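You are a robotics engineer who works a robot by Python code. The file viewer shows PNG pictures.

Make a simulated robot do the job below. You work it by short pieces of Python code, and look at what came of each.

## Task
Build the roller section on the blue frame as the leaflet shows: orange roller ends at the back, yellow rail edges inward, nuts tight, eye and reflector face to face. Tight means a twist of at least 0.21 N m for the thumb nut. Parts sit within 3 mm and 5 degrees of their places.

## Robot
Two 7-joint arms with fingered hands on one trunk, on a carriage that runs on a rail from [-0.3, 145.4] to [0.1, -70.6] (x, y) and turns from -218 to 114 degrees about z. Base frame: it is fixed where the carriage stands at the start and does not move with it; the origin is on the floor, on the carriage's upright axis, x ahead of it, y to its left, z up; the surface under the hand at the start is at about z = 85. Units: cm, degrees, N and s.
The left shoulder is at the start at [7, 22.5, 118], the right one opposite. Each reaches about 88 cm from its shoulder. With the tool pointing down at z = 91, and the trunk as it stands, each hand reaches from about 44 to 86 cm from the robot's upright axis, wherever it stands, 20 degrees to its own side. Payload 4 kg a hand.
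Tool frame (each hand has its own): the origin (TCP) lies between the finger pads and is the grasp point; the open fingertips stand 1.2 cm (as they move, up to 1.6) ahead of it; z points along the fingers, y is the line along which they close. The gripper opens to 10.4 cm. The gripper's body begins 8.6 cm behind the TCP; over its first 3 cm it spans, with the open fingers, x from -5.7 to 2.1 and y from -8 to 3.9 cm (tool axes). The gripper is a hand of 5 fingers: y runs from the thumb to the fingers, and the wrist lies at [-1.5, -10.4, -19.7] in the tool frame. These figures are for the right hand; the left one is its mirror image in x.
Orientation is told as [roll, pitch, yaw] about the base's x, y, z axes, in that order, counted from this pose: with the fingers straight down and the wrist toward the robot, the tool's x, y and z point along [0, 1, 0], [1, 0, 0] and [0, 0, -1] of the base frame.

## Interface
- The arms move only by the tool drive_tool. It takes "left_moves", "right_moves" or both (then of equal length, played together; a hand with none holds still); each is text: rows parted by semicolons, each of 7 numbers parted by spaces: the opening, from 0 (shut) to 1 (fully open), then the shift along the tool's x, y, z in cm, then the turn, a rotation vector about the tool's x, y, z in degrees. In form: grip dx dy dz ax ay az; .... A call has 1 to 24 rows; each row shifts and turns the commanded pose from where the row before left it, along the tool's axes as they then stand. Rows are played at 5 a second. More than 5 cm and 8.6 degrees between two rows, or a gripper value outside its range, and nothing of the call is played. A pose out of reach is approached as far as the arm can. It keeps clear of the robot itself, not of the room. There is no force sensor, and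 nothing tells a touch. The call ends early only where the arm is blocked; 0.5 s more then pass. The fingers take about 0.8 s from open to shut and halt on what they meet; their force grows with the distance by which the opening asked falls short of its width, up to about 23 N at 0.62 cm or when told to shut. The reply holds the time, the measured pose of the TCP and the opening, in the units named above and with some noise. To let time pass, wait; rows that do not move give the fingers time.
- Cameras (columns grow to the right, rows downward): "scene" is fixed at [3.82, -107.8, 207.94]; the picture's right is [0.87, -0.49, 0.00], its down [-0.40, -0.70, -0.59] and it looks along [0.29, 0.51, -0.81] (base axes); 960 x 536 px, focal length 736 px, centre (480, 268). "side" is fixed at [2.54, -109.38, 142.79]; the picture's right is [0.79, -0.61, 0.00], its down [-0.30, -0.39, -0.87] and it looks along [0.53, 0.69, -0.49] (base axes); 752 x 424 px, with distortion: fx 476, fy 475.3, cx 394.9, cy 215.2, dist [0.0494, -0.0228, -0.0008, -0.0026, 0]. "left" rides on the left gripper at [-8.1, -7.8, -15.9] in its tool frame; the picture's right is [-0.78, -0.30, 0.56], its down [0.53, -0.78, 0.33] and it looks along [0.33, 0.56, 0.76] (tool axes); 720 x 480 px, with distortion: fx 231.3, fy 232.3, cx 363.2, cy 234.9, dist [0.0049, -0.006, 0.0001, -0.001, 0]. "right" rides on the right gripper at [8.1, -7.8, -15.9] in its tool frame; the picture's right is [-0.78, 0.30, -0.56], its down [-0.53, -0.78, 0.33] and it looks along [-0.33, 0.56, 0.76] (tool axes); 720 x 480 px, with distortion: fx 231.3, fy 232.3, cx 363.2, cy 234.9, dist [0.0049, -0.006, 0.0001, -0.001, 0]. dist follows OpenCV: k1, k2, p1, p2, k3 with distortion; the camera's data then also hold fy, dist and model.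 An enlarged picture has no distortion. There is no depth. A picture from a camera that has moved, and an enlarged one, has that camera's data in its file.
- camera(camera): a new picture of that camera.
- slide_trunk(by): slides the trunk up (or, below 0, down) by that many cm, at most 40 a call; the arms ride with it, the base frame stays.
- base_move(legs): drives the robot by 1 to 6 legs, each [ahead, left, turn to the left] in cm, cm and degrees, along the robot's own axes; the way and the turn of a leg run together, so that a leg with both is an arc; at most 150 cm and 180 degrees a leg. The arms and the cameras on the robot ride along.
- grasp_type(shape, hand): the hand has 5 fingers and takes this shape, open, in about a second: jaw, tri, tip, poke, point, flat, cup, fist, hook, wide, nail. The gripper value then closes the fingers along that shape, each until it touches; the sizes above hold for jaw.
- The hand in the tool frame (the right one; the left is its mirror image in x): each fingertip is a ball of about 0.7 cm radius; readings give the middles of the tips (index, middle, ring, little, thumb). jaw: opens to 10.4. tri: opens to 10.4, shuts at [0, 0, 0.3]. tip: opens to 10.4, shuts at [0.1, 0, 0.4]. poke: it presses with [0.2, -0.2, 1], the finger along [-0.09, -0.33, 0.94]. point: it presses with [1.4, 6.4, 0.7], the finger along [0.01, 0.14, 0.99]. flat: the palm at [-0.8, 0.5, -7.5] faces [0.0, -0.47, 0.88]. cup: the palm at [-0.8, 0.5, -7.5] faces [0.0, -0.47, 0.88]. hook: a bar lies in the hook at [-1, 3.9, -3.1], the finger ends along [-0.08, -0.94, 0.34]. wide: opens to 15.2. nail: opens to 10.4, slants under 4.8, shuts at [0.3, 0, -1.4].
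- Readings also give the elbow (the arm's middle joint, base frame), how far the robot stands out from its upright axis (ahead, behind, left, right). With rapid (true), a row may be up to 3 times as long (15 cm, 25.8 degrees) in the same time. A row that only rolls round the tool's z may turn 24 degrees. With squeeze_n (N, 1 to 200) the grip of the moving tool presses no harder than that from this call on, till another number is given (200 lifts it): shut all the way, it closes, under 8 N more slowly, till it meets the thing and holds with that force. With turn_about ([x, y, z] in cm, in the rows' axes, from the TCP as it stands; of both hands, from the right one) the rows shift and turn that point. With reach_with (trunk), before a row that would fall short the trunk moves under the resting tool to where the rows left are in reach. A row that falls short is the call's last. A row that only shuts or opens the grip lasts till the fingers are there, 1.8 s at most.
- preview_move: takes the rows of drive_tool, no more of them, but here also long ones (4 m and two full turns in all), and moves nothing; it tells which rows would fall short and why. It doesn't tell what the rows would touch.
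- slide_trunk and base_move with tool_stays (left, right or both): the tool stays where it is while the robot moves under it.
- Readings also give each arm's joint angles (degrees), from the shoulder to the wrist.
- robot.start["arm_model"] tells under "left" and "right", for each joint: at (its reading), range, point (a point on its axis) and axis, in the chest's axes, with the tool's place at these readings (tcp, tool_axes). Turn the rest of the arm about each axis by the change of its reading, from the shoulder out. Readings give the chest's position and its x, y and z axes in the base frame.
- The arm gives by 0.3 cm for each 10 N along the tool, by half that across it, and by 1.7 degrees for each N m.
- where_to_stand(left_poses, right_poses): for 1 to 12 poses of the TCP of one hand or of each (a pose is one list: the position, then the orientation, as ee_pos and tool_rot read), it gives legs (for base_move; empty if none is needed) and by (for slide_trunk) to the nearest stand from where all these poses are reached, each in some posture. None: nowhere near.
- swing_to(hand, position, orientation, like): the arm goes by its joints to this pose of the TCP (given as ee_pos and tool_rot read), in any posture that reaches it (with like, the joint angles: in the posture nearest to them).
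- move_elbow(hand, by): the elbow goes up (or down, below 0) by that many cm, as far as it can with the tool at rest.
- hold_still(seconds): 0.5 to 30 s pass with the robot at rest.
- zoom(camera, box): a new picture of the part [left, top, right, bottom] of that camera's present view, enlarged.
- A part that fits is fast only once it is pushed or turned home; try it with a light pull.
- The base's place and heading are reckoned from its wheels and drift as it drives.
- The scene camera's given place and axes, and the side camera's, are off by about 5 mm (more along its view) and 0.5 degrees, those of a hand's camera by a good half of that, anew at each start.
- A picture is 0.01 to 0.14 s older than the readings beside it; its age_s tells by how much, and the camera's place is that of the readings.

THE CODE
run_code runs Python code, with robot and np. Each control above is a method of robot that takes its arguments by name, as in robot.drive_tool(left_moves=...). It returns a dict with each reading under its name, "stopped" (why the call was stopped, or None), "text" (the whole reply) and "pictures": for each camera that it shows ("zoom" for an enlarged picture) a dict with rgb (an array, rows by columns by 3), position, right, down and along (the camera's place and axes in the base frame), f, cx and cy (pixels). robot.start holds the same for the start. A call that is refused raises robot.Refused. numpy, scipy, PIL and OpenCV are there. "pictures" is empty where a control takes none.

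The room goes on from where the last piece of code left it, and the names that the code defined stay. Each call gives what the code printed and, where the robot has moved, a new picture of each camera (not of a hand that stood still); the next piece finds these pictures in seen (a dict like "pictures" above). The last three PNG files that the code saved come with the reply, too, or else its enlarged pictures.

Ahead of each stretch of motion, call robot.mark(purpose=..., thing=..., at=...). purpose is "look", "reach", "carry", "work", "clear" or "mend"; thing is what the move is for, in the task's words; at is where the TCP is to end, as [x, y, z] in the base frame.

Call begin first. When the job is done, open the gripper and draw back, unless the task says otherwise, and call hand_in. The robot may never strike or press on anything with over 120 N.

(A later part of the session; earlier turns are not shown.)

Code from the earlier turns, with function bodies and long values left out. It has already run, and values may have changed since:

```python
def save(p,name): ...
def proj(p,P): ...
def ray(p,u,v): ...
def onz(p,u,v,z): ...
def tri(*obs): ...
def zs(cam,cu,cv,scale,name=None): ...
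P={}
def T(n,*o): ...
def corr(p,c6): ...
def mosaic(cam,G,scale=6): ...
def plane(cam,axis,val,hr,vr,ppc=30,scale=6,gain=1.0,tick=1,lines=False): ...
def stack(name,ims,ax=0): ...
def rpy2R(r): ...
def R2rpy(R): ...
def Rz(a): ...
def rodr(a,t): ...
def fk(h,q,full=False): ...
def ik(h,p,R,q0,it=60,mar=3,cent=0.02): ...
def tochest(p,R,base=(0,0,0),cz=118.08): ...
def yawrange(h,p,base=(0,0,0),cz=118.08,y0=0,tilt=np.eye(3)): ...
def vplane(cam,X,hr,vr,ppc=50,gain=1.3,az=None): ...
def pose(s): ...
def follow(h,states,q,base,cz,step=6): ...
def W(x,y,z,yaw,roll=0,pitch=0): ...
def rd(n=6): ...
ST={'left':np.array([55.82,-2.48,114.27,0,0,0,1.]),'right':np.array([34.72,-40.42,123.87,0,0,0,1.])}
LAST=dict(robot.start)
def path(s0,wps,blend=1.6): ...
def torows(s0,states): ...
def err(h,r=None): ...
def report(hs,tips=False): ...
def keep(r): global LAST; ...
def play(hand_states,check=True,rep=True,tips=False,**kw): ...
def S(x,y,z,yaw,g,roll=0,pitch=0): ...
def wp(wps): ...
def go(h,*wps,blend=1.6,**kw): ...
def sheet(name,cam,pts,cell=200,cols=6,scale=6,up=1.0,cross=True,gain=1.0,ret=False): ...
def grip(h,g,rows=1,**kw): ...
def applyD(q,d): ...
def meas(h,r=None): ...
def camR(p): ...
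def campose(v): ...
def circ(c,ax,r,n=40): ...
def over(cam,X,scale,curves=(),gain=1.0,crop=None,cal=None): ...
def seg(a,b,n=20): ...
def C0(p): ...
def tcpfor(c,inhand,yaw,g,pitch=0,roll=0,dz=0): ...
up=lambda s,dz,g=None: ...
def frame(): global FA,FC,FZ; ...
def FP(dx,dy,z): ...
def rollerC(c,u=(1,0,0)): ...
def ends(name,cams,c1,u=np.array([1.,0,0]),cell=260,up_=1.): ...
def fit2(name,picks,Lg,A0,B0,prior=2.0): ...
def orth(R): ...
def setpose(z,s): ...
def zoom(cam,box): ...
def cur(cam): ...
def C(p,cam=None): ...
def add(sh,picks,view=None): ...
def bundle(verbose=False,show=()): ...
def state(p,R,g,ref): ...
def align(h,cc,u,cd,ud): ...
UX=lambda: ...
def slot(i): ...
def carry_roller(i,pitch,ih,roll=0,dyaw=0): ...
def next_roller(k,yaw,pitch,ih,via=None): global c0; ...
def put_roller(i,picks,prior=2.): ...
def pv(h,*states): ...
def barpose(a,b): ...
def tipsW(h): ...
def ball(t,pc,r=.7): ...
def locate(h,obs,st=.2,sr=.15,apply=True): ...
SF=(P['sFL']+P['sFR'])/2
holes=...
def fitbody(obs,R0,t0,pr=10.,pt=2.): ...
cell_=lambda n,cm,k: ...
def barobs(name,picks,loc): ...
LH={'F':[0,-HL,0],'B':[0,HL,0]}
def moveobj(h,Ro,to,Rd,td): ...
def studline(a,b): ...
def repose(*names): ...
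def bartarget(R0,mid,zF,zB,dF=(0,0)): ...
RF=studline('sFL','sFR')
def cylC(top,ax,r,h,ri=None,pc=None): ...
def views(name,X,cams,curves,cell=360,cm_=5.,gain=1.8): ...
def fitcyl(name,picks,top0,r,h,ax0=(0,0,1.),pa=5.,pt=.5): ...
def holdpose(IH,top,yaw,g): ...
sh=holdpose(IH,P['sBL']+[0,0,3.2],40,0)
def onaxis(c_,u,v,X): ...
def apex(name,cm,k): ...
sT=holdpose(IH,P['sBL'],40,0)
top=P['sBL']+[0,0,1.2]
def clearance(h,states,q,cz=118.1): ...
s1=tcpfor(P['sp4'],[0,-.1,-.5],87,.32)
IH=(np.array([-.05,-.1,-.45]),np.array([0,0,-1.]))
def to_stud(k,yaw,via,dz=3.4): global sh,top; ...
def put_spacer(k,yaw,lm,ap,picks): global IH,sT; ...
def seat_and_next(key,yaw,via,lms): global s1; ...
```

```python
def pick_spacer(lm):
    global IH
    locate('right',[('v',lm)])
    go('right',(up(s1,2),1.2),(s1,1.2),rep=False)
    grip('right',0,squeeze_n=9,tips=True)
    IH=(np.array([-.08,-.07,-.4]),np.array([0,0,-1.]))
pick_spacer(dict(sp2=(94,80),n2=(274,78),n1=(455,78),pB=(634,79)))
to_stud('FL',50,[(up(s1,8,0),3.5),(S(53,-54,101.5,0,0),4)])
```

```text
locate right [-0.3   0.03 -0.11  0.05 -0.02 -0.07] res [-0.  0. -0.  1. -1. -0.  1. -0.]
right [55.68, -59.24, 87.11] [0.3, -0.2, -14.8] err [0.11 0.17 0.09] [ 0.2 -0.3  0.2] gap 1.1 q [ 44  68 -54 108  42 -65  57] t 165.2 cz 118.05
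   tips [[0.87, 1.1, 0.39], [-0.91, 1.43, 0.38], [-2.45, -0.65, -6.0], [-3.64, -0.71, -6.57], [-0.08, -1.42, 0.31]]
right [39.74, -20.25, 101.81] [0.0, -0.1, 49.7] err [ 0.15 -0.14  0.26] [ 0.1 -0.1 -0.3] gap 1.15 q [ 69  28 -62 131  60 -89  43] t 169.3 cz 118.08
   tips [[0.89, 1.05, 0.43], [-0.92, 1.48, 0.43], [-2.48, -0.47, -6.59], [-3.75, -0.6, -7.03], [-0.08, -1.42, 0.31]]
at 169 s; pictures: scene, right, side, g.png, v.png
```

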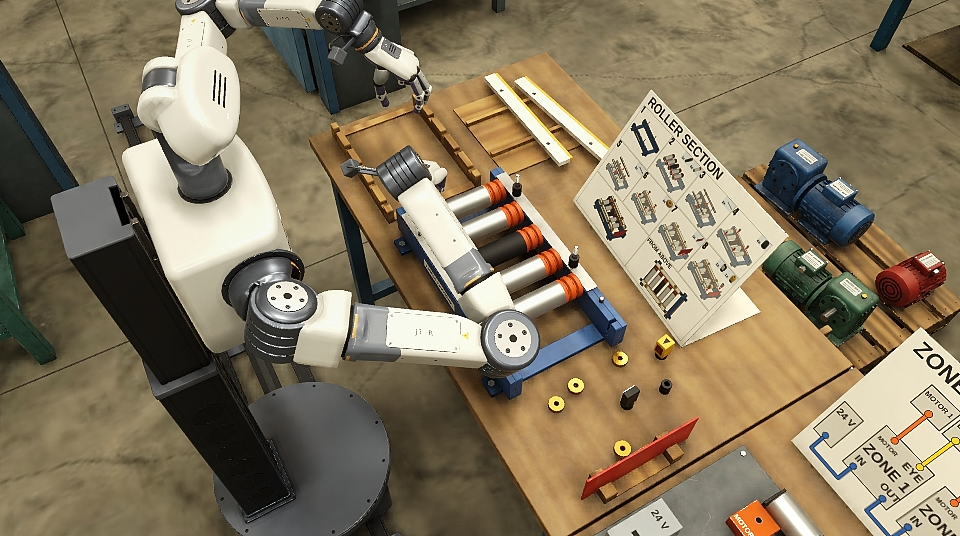

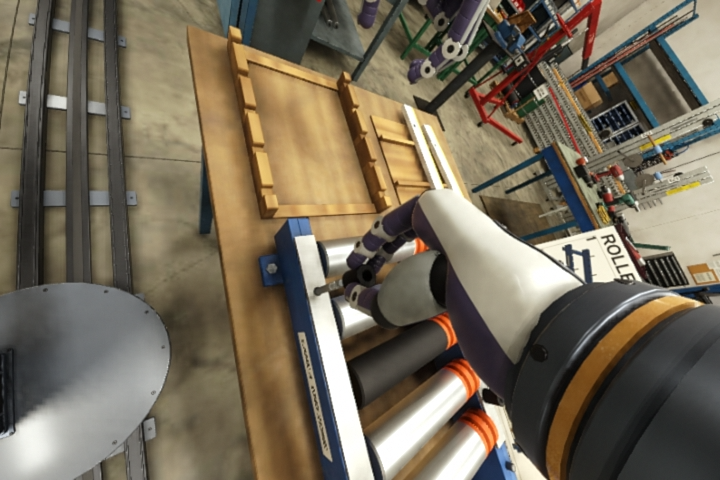

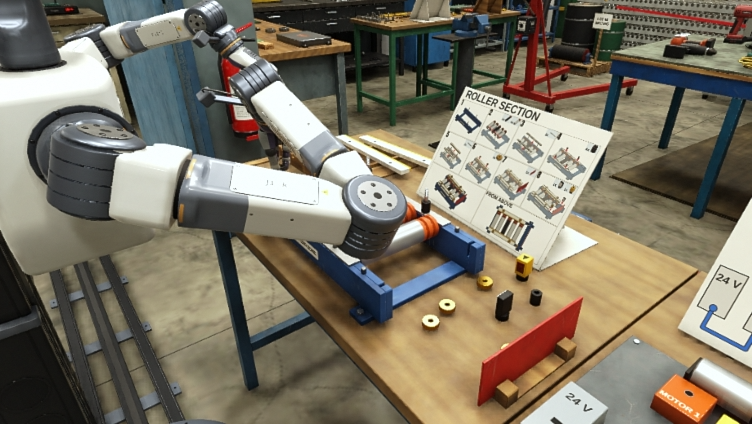

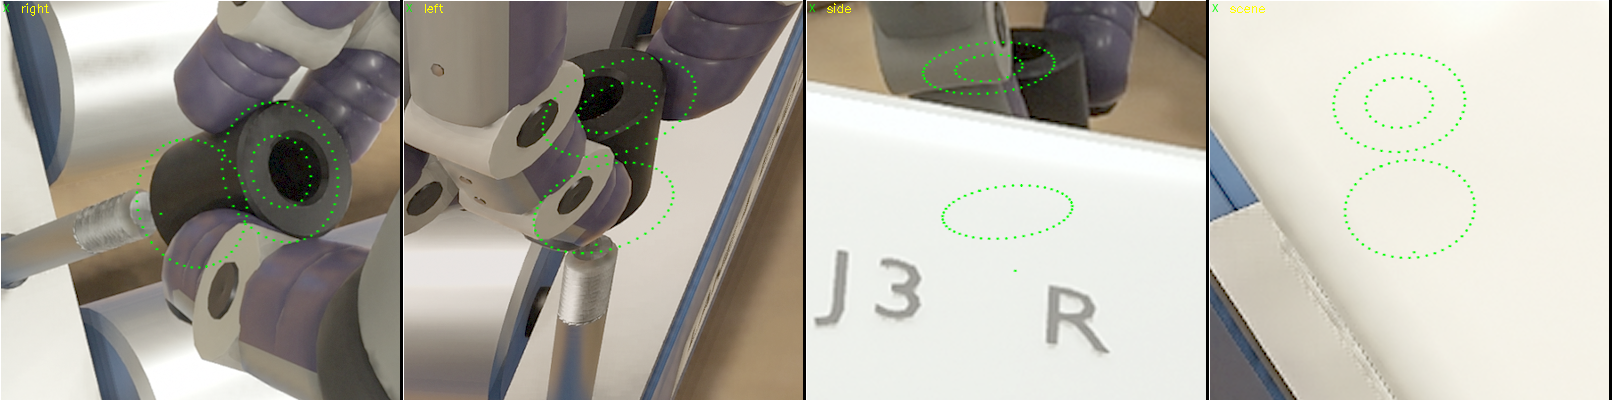

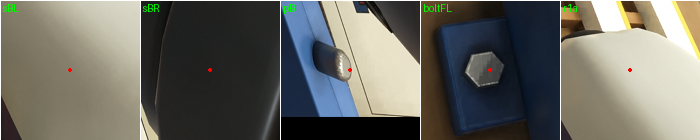

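```python
put_spacer('FL',50,dict(pB=(344,66),boltFL=(486,70)),(73,237),[('right','c',298,172),('right','t',351,187),('right','t',285,101),('right','t',305,241),('right','b',150,195),('right','b',160,158),('right','s',205,130),('left','c',600,91),('left','b',651,185),('left','s',657,140),('side','s',1088,100)])
print(LAST['right_elbow'])
```

```text
locate right [ 0.13 -0.1   0.21  0.03  0.07 -0.06] res [-0.  0. -1. -1.  2.  0.]
cyl [ 0.24 -0.05  0.02  1.5   0.58] sd [0.03 0.01 0.03 0.5  0.64] res [-0.02  0.01 -0.01  0.02 -0.    0.01 -0.   -0.   -0.08 -0.01 -0.01 -0.04  0.05]
[ 0.369 -0.148  3.632] [ 0.342 -0.083  1.233]
(array([-0.296,  0.051, -0.424]), array([-0.025, -0.014, -1.   ]))
right [39.4, -19.93, 99.36] [-1.4, 0.7, 50.1] err [0.05 0.14 0.04] [ 0.1 -0.   0.1] gap 1.15 q [ 68  27 -66 131  56 -88  43] t 171.1 cz 118.08
   tips [[0.89, 1.05, 0.43], [-0.92, 1.48, 0.43], [-2.48, -0.47, -6.59], [-3.75, -0.6, -7.03], [-0.08, -1.42, 0.31]]
[36.31, -57.95, 106.82]
at 171 s; pictures: scene, right, side, g.png
```

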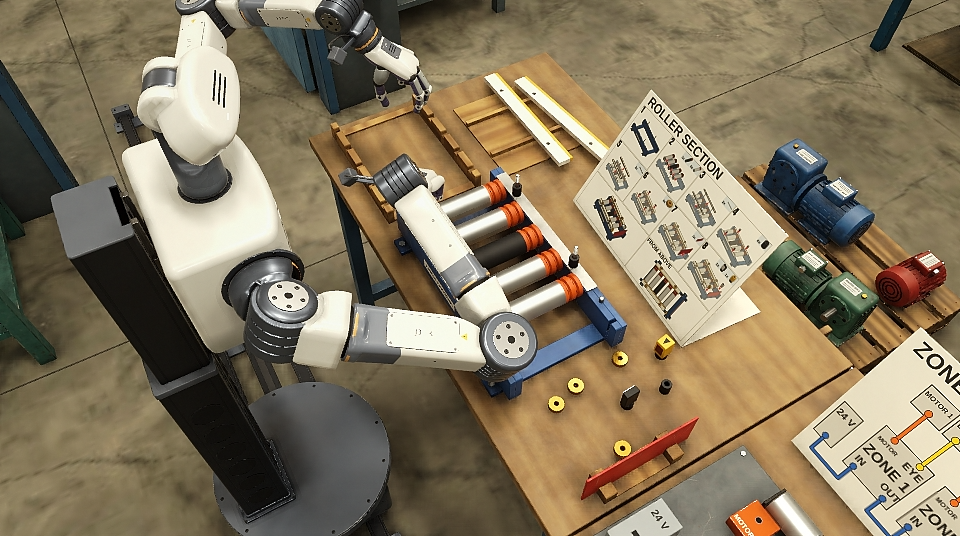

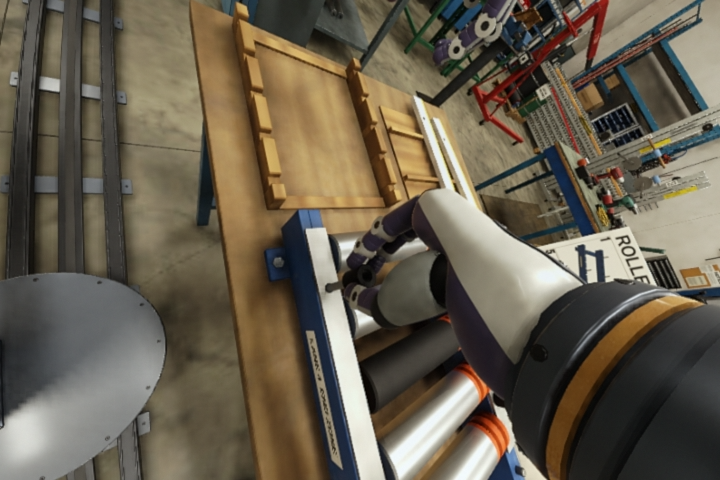

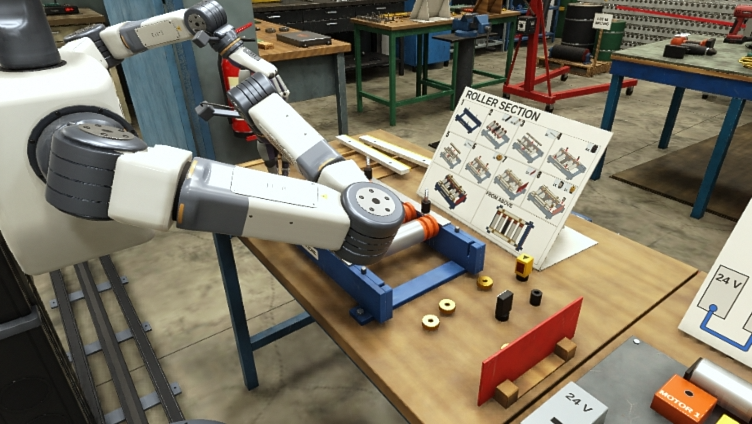

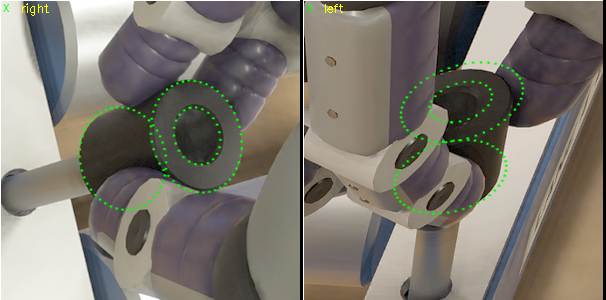

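```python
seat_and_next('sp3',5,[(S(46,-32,102,40,.32),4.5)],['sp3','n3','n2','pB','n4','plB','eye'])
```

```text
right [39.47, -19.85, 95.1] [-1.4, 0.7, 50.1] err [0.12 0.22 0.08] [ 0.1 -0.   0.1] gap 3.49 q [ 62  29 -70 131  49 -84  42] t 174.2 cz 118.08
right [65.43, -69.66, 90.53] [0.1, -0.3, 5.3] err [0.31 0.24 0.02] [ 0.1 -0.3  0.3] gap 3.49 q [ 55  60 -48  70  72 -57  -2] t 178.8 cz 118.09
at 179 s; pictures: scene, right, side, v.png
```

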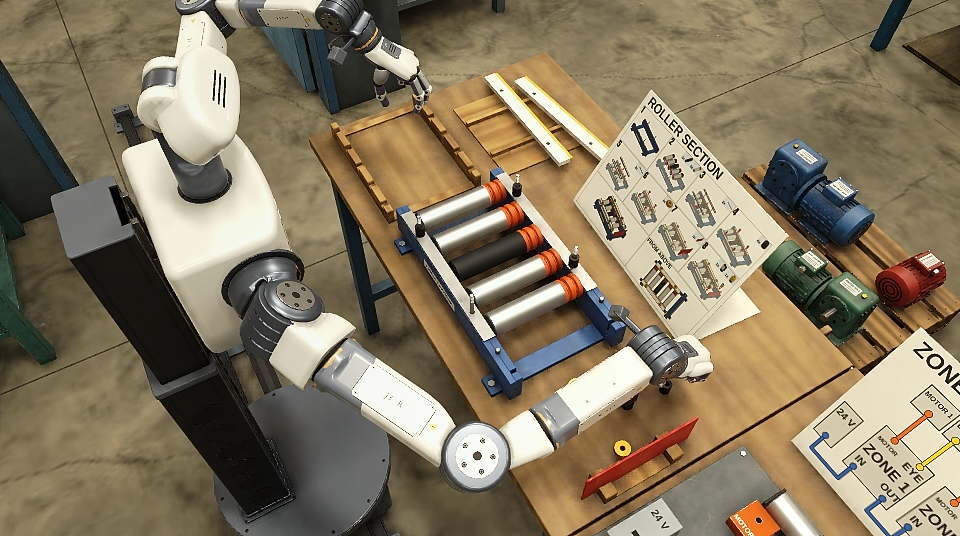

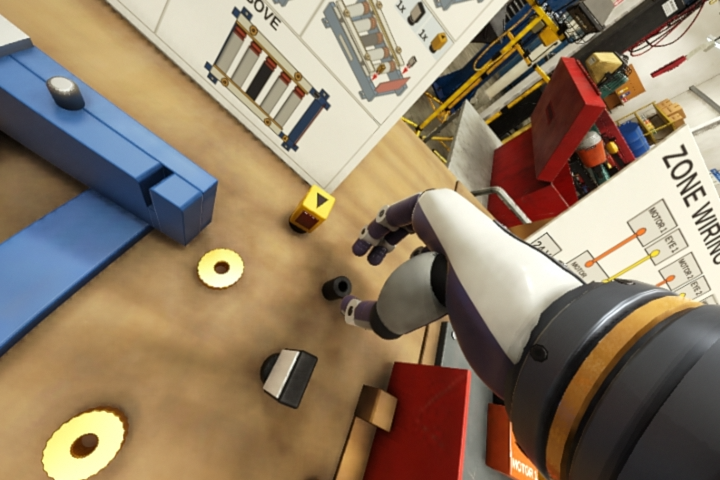

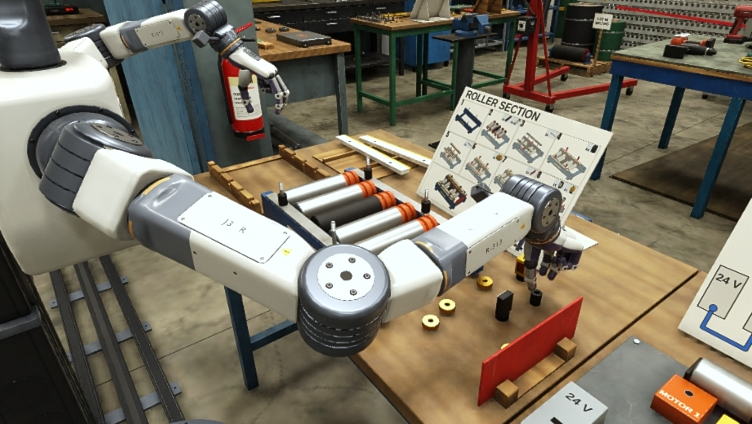

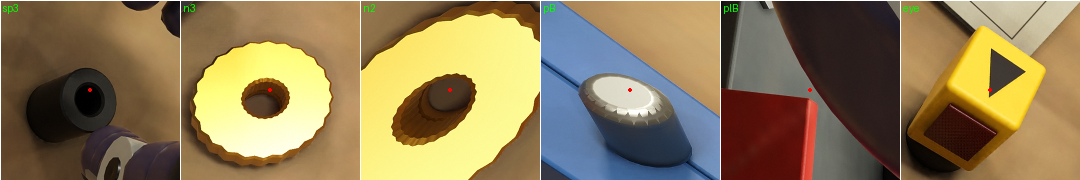

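```python
pick_spacer(dict(sp3=(89,100),n3=(265,98),n2=(433,109),pB=(620,93),eye=(989,98)))
IH=(np.array([-.15,-.03,-.4]),np.array([0,0,-1.]))
to_stud('FR',50,[(up(s1,7,0),3.5),(S(59,-63,101,15,0),4)])
```

```text
locate right [ 0.29  0.08 -0.06 -0.05 -0.13  0.27] res [-0. -1. -0.  1.  1. -0. -1.  0. -0. -1.]
right [64.93, -69.8, 87.21] [0.3, -0.1, 4.7] err [-0.19  0.1   0.2 ] [ 0.3 -0.1 -0.3] gap 1.18 q [ 52  59 -48  70  71 -53  -2] t 181.6 cz 118.08
   tips [[0.89, 1.17, 0.34], [-0.92, 1.39, 0.42], [-2.53, -0.66, -5.68], [-3.62, -0.78, -6.35], [-0.07, -1.45, 0.3]]
right [39.46, -41.39, 101.79] [0.1, 0.0, 49.7] err [-0.07  0.3   0.23] [ 0.1  0.1 -0.3] gap 1.09 q [ 56  74 -45 137  86 -69  11] t 185.7 cz 117.99
   tips [[0.87, 1.0, 0.38], [-0.9, 1.3, 0.41], [-2.49, -0.49, -6.45], [-3.64, -0.54, -6.99], [0.0, -1.37, 0.21]]
at 186 s; pictures: scene, right, side, g.png, v.png
```

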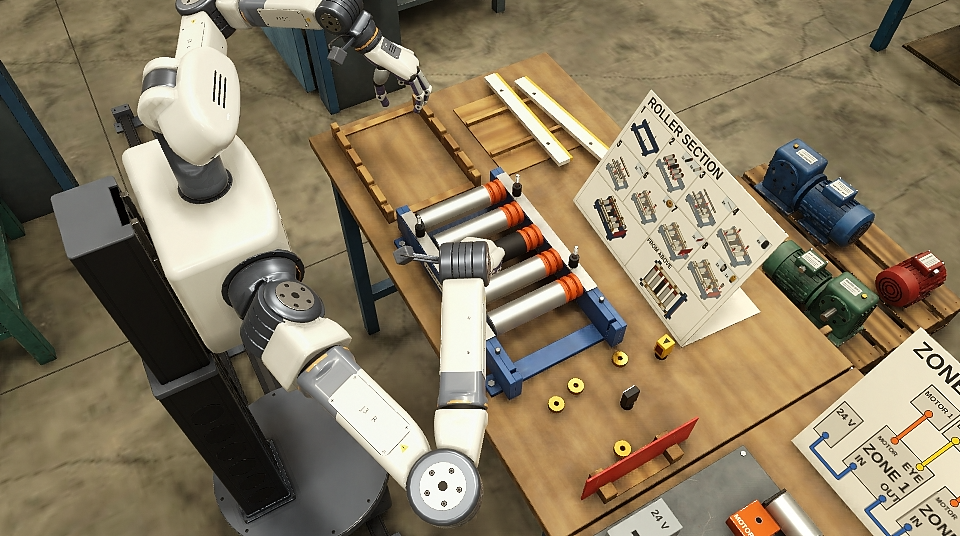

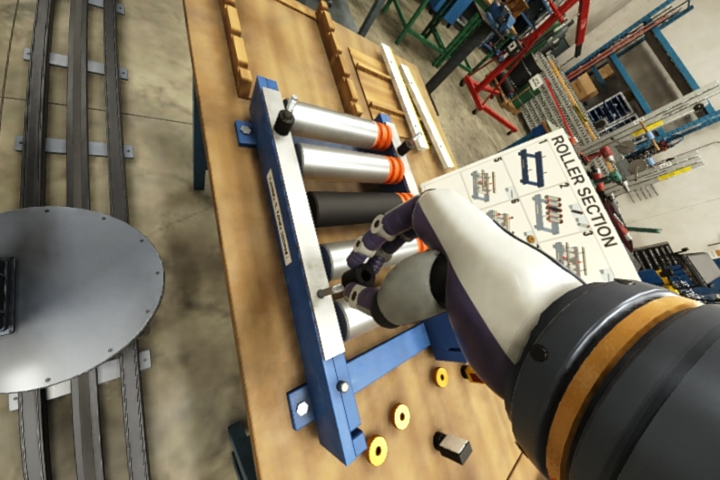

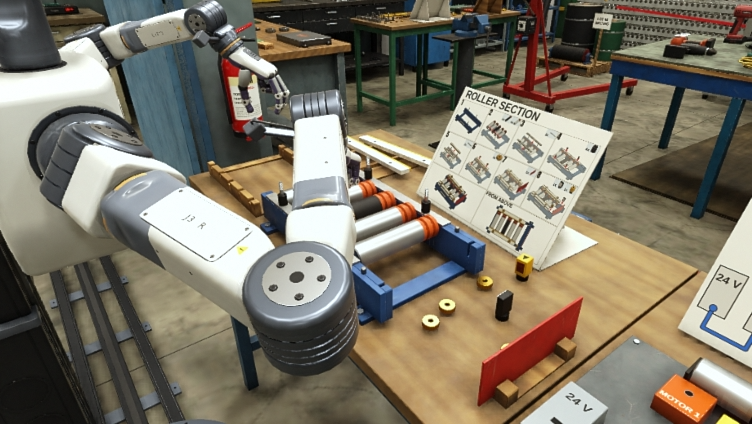

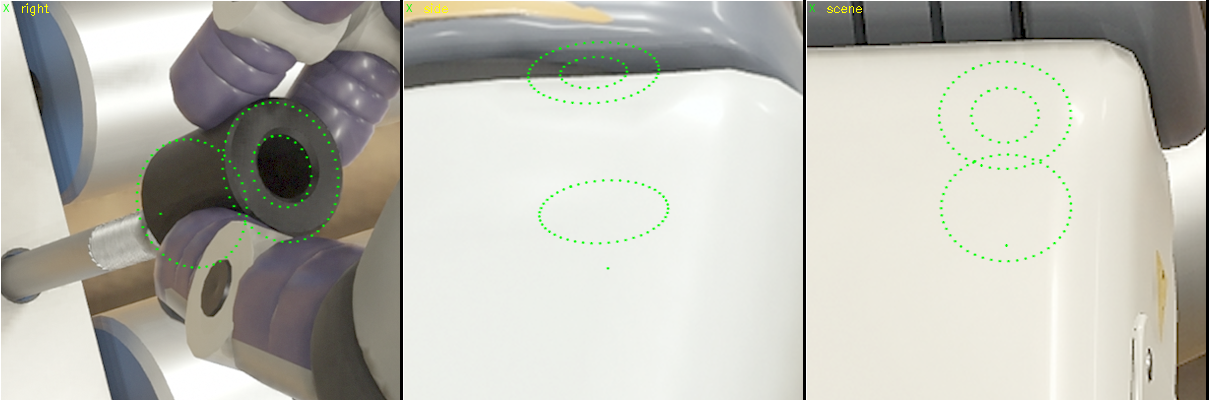

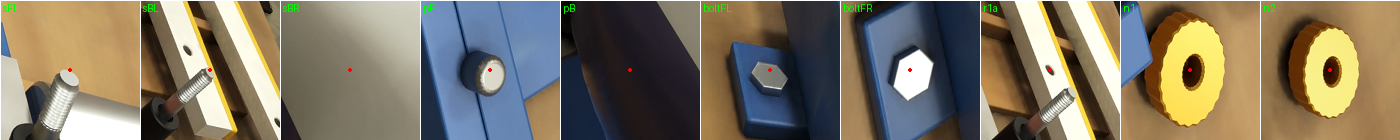

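```python
IH=(np.array([-.18,.03,-.4]),np.array([0,0,-1.]))
def put_spacer(k,yaw,lm,ap,picks,pt=.2,pa=3):
    global IH,sT
    apex('g','right',k); locate('right',[('v',lm),('gright',dict(apex=ap))],st=.15)
    pp,R=pose(ST['right']); t,ax=fitcyl('g',picks,pp+R@IH[0],.975,2.4,R@IH[1],pa=pa,pt=pt)
    print(t-P['s'+k],t-2.4*ax-P['s'+k]); IH=(R.T@(t-pp),R.T@ax); print(IH)
    sT=holdpose(IH,P['s'+k],yaw,0)
    go('right',(up(sT,3.0),.4,1),(up(sT,1.2),.45),tips=True)
    t=P['s'+k]+[0,0,1.2]; views('g',t-[0,0,1.5],['right','left'],cylC(t,[0,0,1],.975,2.4,.5),cell=300,cm_=5.5,gain=2)
put_spacer('FR',50,dict(sFL=(69,77),sBL=(209,73),pF=(492,76),boltFL=(769,74),boltFR=(915,74),r1a=(1050,70),n1=(1194,73),n2=(1334,73)),(90,252),[('right','c',288,166),('right','t',342,180),('right','t',275,97),('right','t',297,236),('right','b',141,195),('right','b',151,155),('right','s',200,125)],pt=.06,pa=1.5)
```

```text
locate right [-0.02  0.19  0.06  0.05  0.12 -0.19] res [ 0. -1.  1. -1.  1. -0.  1.  1. -1.  1. -0.  0. -0.  0. -1. -0.  1. -1.]
cyl [0.04 0.03 0.02 0.61 0.58] sd [0.03 0.01 0.04 0.55 0.71] res [-0.01  0.01 -0.01  0.   -0.    0.   -0.    0.  ]
[0.081 0.24  3.475] [0.052 0.268 1.076]
(array([-0.191,  0.078, -0.42 ]), array([-0.015, -0.002, -1.   ]))
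right [39.35, -41.74, 99.5] [-0.7, -0.1, 50.0] err [-0.08  0.01  0.16] [ 0.2 -0.   0. ] gap 1.09 q [ 53  75 -47 138  83 -65  10] t 187.4 cz 117.99
   tips [[0.87, 1.0, 0.38], [-0.9, 1.3, 0.41], [-2.49, -0.49, -6.45], [-3.64, -0.54, -6.99], [0.0, -1.37, 0.21]]
at 187 s; pictures: scene, right, side, g.png
```

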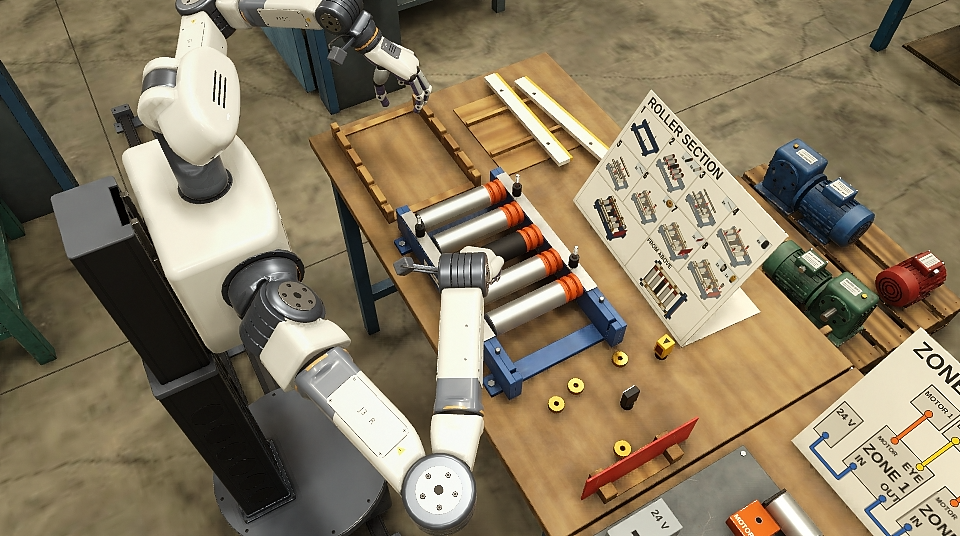

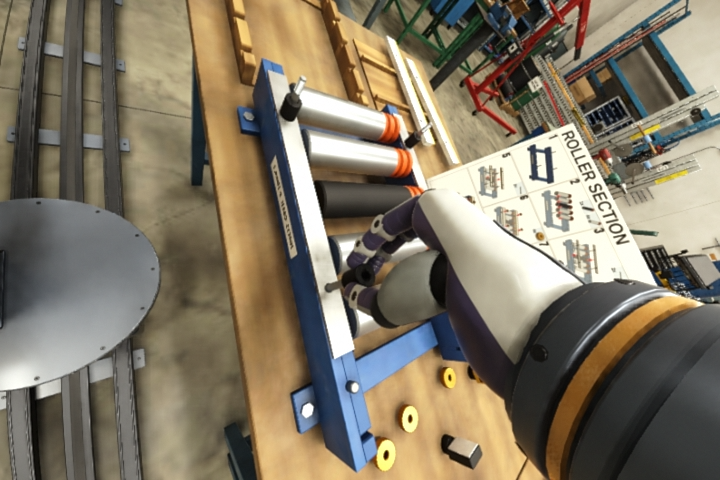

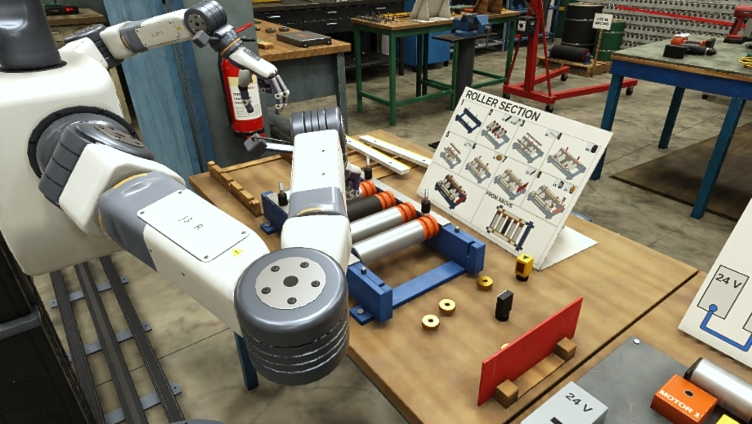

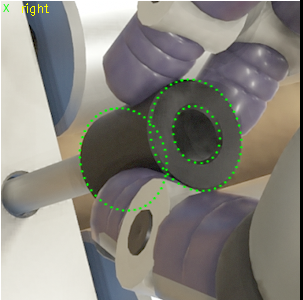

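```python
go('right',(up(sT,-3.1),1.1),rep=False)
robot.mark(purpose='clear',thing='spacer',at=[46,-63.3,108])
grip('right',.32,rep=False); s0=ST['right'].copy()
go('right',(up(s0,5.8),2.2),(S(41,-47,104,50,.32),3.5),(S(46,-63.3,108,55,.32),4))
c0,ya=barpose('r1a','r1b'); s1=tcpfor(c0,[0,-.65,-.25],-360+ya,.47); print(s1)
robot.mark(purpose='reach',thing='front rail',at=list(s1[:3]))
print(pv('left',up(s1,8),s1,up(s1,14),S(40.3,-31,103,-360,0),S(40.3,-31,96.4,-360,0)))
go('left',(up(s1,9),4.5),(up(s1,2.8),2.5),tips=True)
sheet('v','left',['r1a','r1b','r2a','r2b'],cols=8,up=.8,cell=160)
sheet('vr','right',['sFR','sBL','sBR','pF','boltFL','boltFR','n1','n2','n4'],cols=9,cell=140,up=.9)
```

```text
right [45.92, -63.29, 108.15] [0.0, -0.3, 55.0] err [-0.08  0.01  0.15] [ 0.2 -0.2 -0. ] gap 3.31 q [ 56  85 -36 100 115 -81 -39] t 193.3 cz 117.99
[  80.202    4.369   87.77     0.       0.    -359.964    0.47 ]
per 4: every row is in reach
left [79.9, 4.5, 90.39] [0.0, 0.4, 0.1] err [-0.3   0.13 -0.18] [-0.   0.4  0.1] gap 4.9 q [  82   24  -86   41 -109   50 -158] t 196.1 cz 117.97
   tips [[-0.78, 3.16, 0.39], [0.74, 3.13, 0.33], [2.57, -0.74, -5.53], [3.7, -0.73, -6.2], [0.05, -3.18, 0.36]]
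at 196 s; pictures: scene, right, left, side, v.png, vr.png
```

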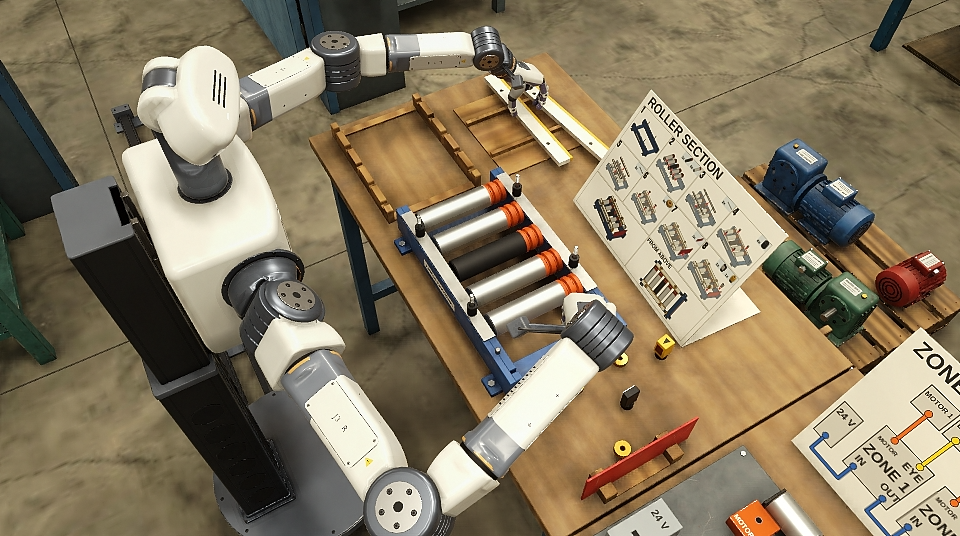

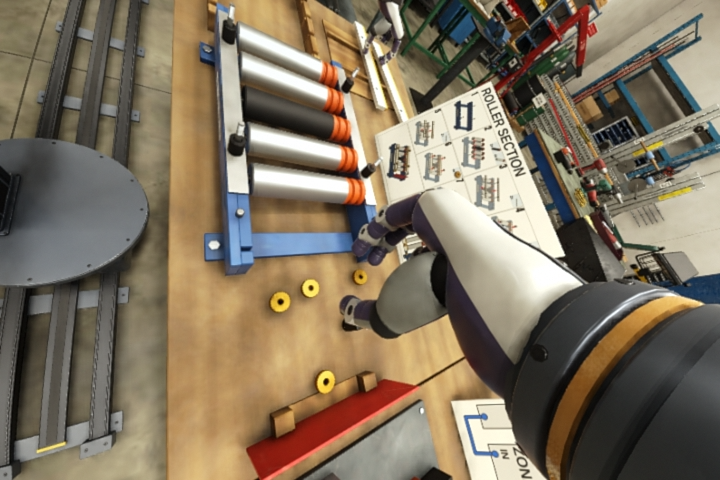

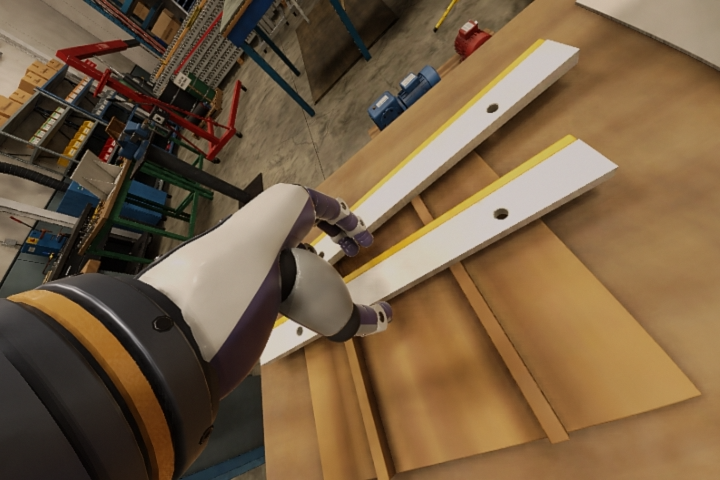

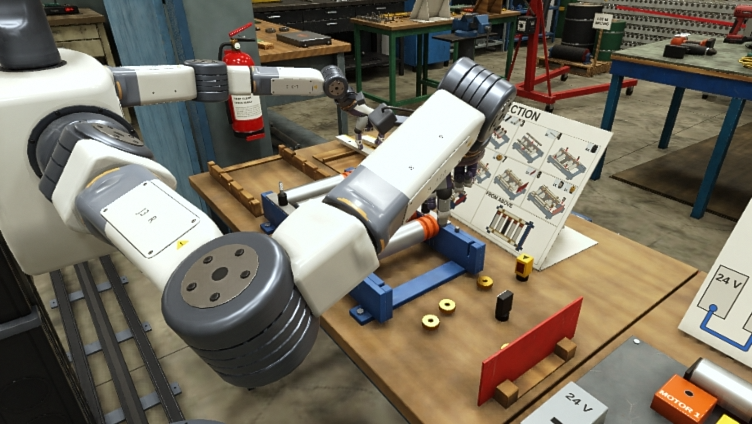

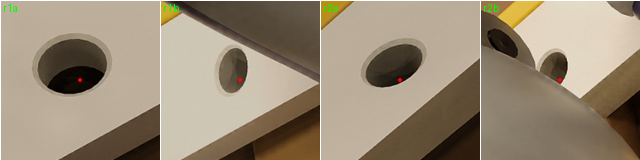

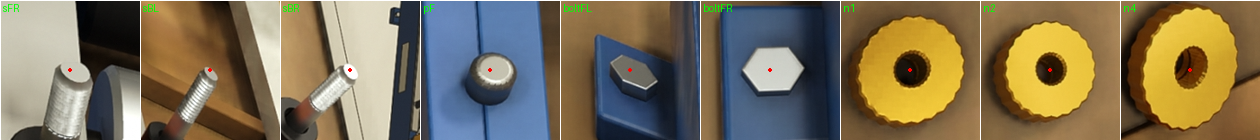

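```python
locate('right',[('vr',dict(sFR=(72,73),sBL=(210,73),sBR=(350,72),pF=(494,70),boltFL=(633,71),boltFR=(773,69),n1=(913,69),n2=(1052,69),n4=(1192,66)))])
locate('left',[('v',dict(r1a=(72,65),r1b=(231,70),r2a=(393,64),r2b=(552,69)))])
go('left',(up(s1,1.8),1),(s1,.9),rep=False)
grip('left',0,tips=True)
s0=ST['left'].copy(); sh=tcpfor(SF+[0,0,2.6],[0,-.65,-.25],-360+FA+1.0,0)
robot.mark(purpose='carry',thing='front rail',at=[sh[0],sh[1],96.4])
go('left',(up(s0,1.5),.8),(up(s0,4),2),tips=True)
if LAST['left_finger_gap']>2.5:
    go('left',(S(75,5,103,-359.5,0),3.5),(S(sh[0]+2,sh[1]+2,103.3,sh[5],0),4),(sh,1.3),tips=True)
    A0,B0=P['sFR']+[0,0,2.6],P['sFL']+[0,0,2.6]
    holes('e',['left','right','scene'],A0,B0,ups={'right':.9}); sheet('v','left',['sFR','sBR','pF','pB','boltFR','n1','n2'],cols=8,cell=160,up=.7)
```

```text
locate right [-0.1  -0.03  0.09 -0.02 -0.04 -0.02] res [ 2. -1.  0. -1.  0. -1. -0.  0. -1.  1.  1.  1. -1. -0. -1. -0. -1.  1.]
locate left [-0.2   0.02 -0.23  0.01  0.04  0.04] res [-0. -1.  0. -0.  0.  0.  0.  1.]
left [80.26, 4.56, 87.83] [0.0, 0.4, 0.1] err [0.06 0.19 0.06] [-0.   0.4  0.1] gap 3.23 q [  79   23  -86   38 -108   47 -159] t 198.6 cz 117.97
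   tips [[-0.85, 2.2, 0.37], [0.89, 2.34, 0.28], [2.52, -0.68, -5.78], [3.62, -0.77, -6.36], [0.03, -2.49, 0.27]]
left [80.06, 4.5, 91.76] [0.0, 0.3, 0.1] err [-0.14  0.13 -0.01] [-0.   0.3  0.1] gap 2.89 q [  83   24  -86   41 -108   51 -158] t 200.0 cz 117.97
   tips [[-0.85, 2.2, 0.37], [0.89, 2.29, 0.41], [2.51, -0.5, -6.53], [3.69, -0.62, -7.02], [0.03, -2.49, 0.27]]
left [40.15, -30.86, 101.0] [0.1, -0.1, 0.8] err [-0.12  0.14  0.09] [ 0.1 -0.1 -0.2] gap 2.88 q [  99    2  -92  117 -116  100  -67] t 204.4 cz 118.23
   tips [[-0.85, 2.2, 0.37], [0.89, 2.29, 0.41], [2.51, -0.5, -6.53], [3.69, -0.62, -7.02], [0.05, -2.39, 0.34]]
at 204 s; pictures: scene, left, side, e.png, v.png
```

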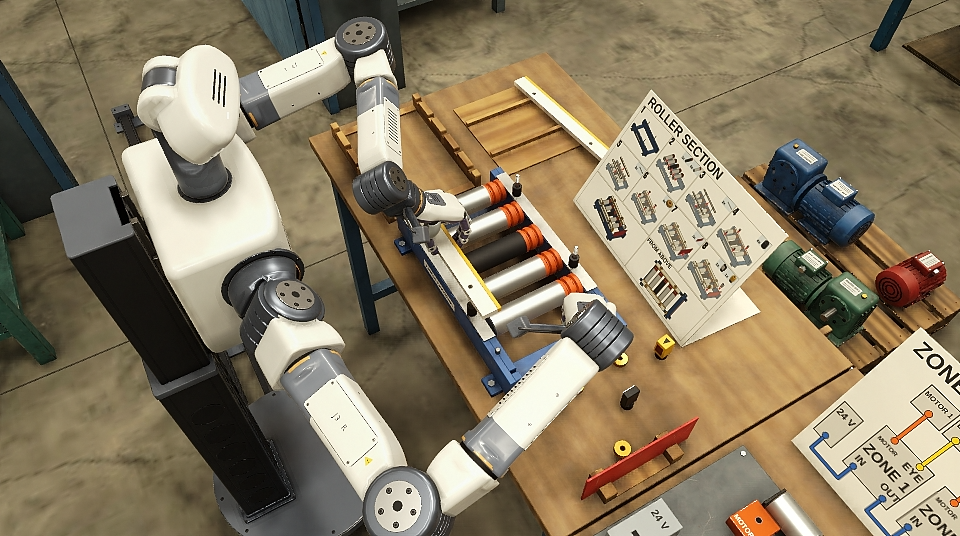

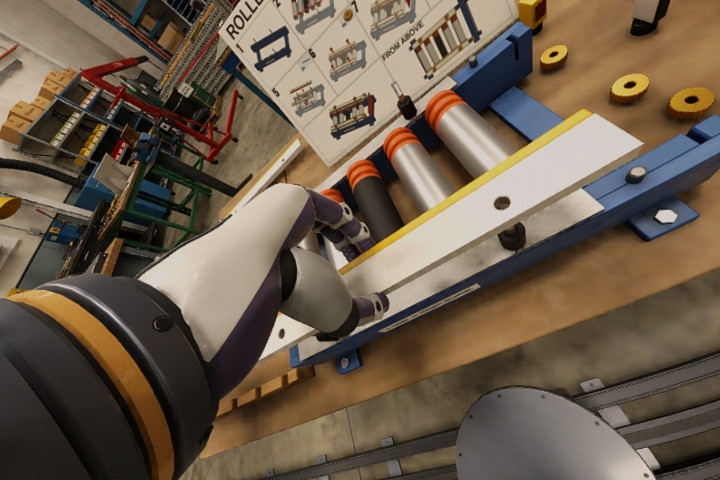

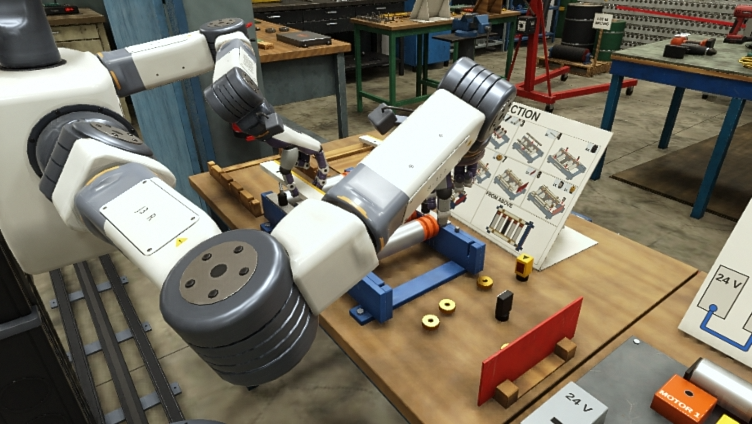

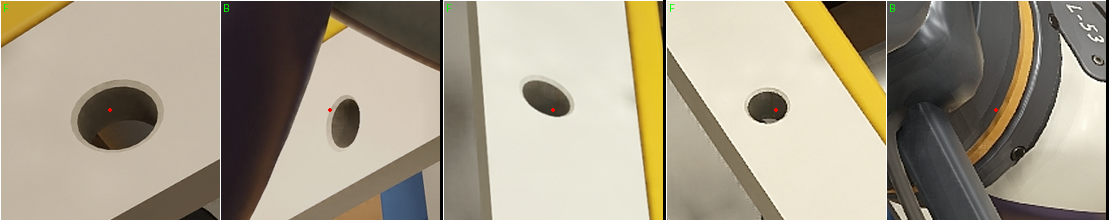

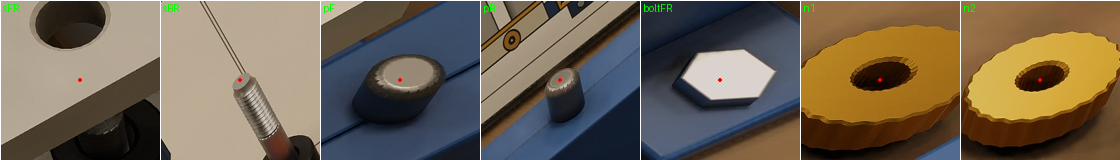

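```python
HELD='left'
locate('left',[('v',dict(sBR=(242,80),pF=(405,72),pB=(562,78),boltFR=(729,75),n1=(884,76),n2=(1041,78)))]); repose('eleft')
ob=barobs('e',[('left','F',117,116),('right','F',547,96),('scene','F',768,105),('left','B',344,122)],LH)
Rb,tb=fitbody(ob,RF,SF+[0,0,2.6],pr=4)
print([Rb@LH[k]+tb-P[s] for k,s in(('F','sFR'),('B','sFL'))])
LR={'F':[-1.2,-17.35,0],'B':[1.8,-17.35,0]}
holes('c',['left','right','scene'],Rb@LR['F']+tb,Rb@LR['B']+tb,cell=140)
```

```text
locate left [-0.02  0.13 -0.03  0.   -0.2  -0.15] res [ 0. -1.  1.  1. -0.  1. -2.  0. -0. -0.  1. -1.]
body [-0.21  0.13 -0.12 -1.23 -0.    0.06] sd [0.02 0.02 0.03 0.15 4.   0.11] res [-2. -2. -4.  2. -3.  2. -0. -0.]
[array([-0.202,  0.138,  2.708]), array([-0.223,  0.125,  2.262])]
at 204 s; pictures: c.png
```

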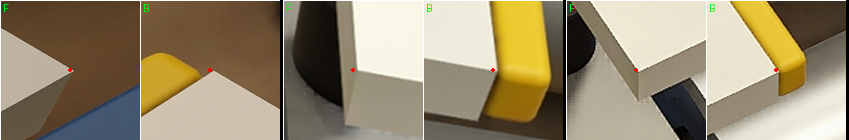

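```python
sT=moveobj('left',Rb,tb,RF,SF); print(sT-ST['left'])
go('left',(up(sT,1.75),.5,1),(up(sT,-.1),.4),tips=True)
holes('e',['left','right','scene'],P['sFR']+[0,0,-.1],P['sFL']+[0,0,-.1],ups={'right':.9},cell=160)
```

```text
[ 0.213 -0.129 -2.485  1.225 -0.017 -0.06   0.   ]
left [40.45, -30.99, 98.5] [1.2, 0.0, 0.8] err [-0.01  0.01  0.21] [-0.   0.2 -0. ] gap 2.88 q [  97    1  -95  116 -119   99  -66] t 206.3 cz 118.23
   tips [[-0.85, 2.2, 0.37], [0.74, 2.2, 0.4], [2.44, -0.36, -6.6], [3.69, -0.62, -7.02], [-0.07, -2.51, 0.28]]
at 206 s; pictures: scene, left, side, e.png
```

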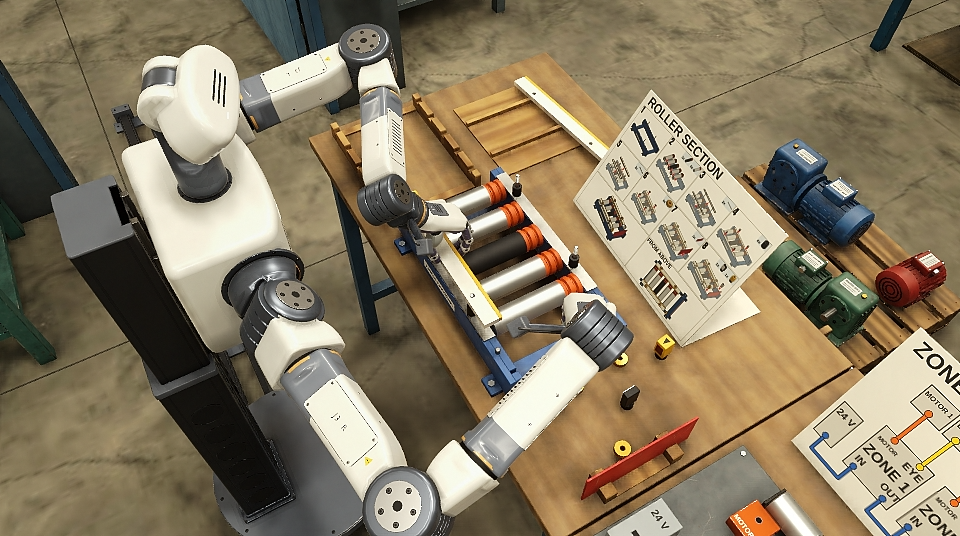

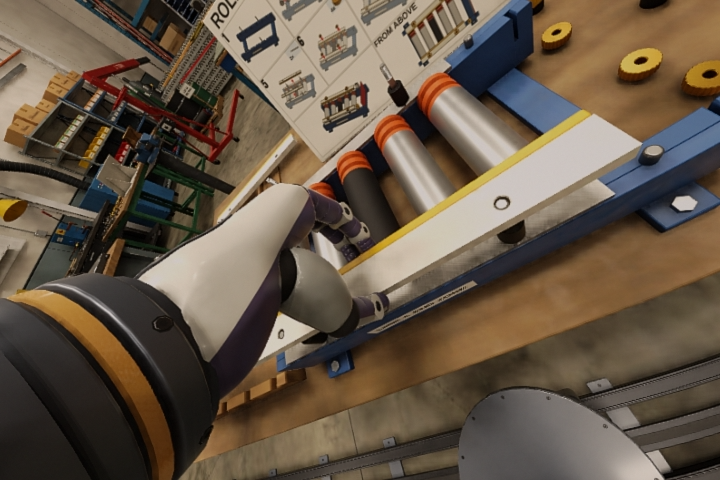

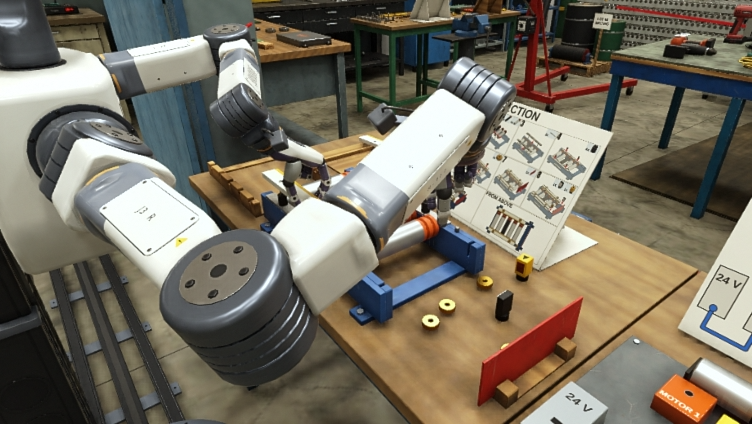

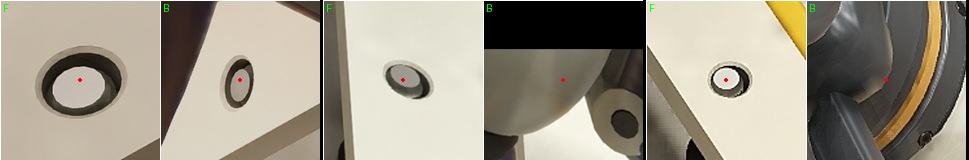

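```python
go('left',(up(sT,-1.95),.7),rep=False)
robot.mark(purpose='clear',thing='front rail',at=[42,-28,103])
grip('left',.47,rep=False); s0=ST['left'].copy()
c0,ya=barpose('r2a','r2b'); s1=tcpfor(c0,[0,-.65,-.25],-360+ya,.47); print(s1)
go('left',(up(s0,4),2),(S(43,-28,103,-359,.47),3.5),(S(72,-6,101,-354,.47),4.5))
q=np.array(LAST['left_joint angles'])
for hd,by in[(-30,-21.35),(-35,-21.35),(-40,-21.35),(-45,-21.35)]:
    qq=q
    for k in range(1,9): qq,e_=ik('left',*tochest(*pose(ST['left']),(0,by,hd*k/8),118.1),qq,it=25,cent=.08)
    ss=[ST['left'],up(s1,5),s1,up(s1,13),S(66,-2,103,-270,0),S(58,-20,103,-190,0),S(61.75,-31,103,-180,0),S(61.75,-31,96.3,-180,0)]
    print(hd,[(float(o[0]),o[1].astype(int).tolist()) for o in follow('left',[s[:6] for s in ss],qq,(0,by,hd),118.1)])
```

```text
[  87.804   -0.442   87.765    0.       0.    -354.058    0.47 ]
left [71.83, -6.01, 100.88] [-0.1, 0.3, 6.0] err [-0.17 -0.01 -0.12] [-0.1  0.3  0. ] gap 4.91 q [  95   29  -94   75 -115   68 -122] t 212.2 cz 118.23
-30 [(0.0, [86, 61, -96, 55, -109, 51, -141]), (0.0, [81, 59, -96, 52, -108, 45, -140]), (0.0, [94, 62, -93, 56, -109, 60, -145]), (0.0, [124, 62, -129, 94, -97, 112, -37]), (0.0, [113, 45, -120, 78, -44, 106, 49]), (0.0, [104, 26, -114, 51, -40, 108, 54]), (0.0, [97, 27, -113, 51, -44, 103, 52])]
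-35 [(0.0, [86, 70, -95, 59, -109, 51, -140]), (0.0, [80, 68, -96, 57, -109, 45, -138]), (0.0, [94, 71, -91, 60, -111, 61, -145]), (0.0, [137, 69, -142, 98, -97, 112, -37]), (0.0, [115, 53, -121, 83, -46, 106, 51]), (0.0, [106, 36, -114, 59, -41, 106, 57]), (0.0, [99, 36, -113, 59, -45, 101, 55])]
-40 [(0.0, [85, 79, -95, 63, -110, 51, -140]), (0.0, [79, 77, -96, 60, -109, 44, -137]), (0.0, [91, 79, -87, 64, -112, 62, -145]), (3.2, [141, 77, -144, 97, -102, 112, -40]), (3.2, [119, 62, -123, 87, -47, 107, 54]), (0.0, [108, 45, -115, 65, -42, 105, 59]), (0.0, [100, 46, -113, 66, -46, 99, 57])]
-45 [(0.0, [84, 87, -94, 66, -109, 50, -140]), (0.0, [77, 85, -96, 63, -108, 42, -137]), (0.0, [88, 87, -83, 67, -112, 62, -146]), (0.0, [3, 112, -14, 104, -93, 104, -37]), (0.0, [-32, 131, 7, 91, -29, 93, 36]), (0.0, [-51, 140, 22, 71, -19, 94, 44]), (0.0, [-58, 139, 24, 71, -21, 87, 42])]
at 212 s; pictures: scene, left, side
```

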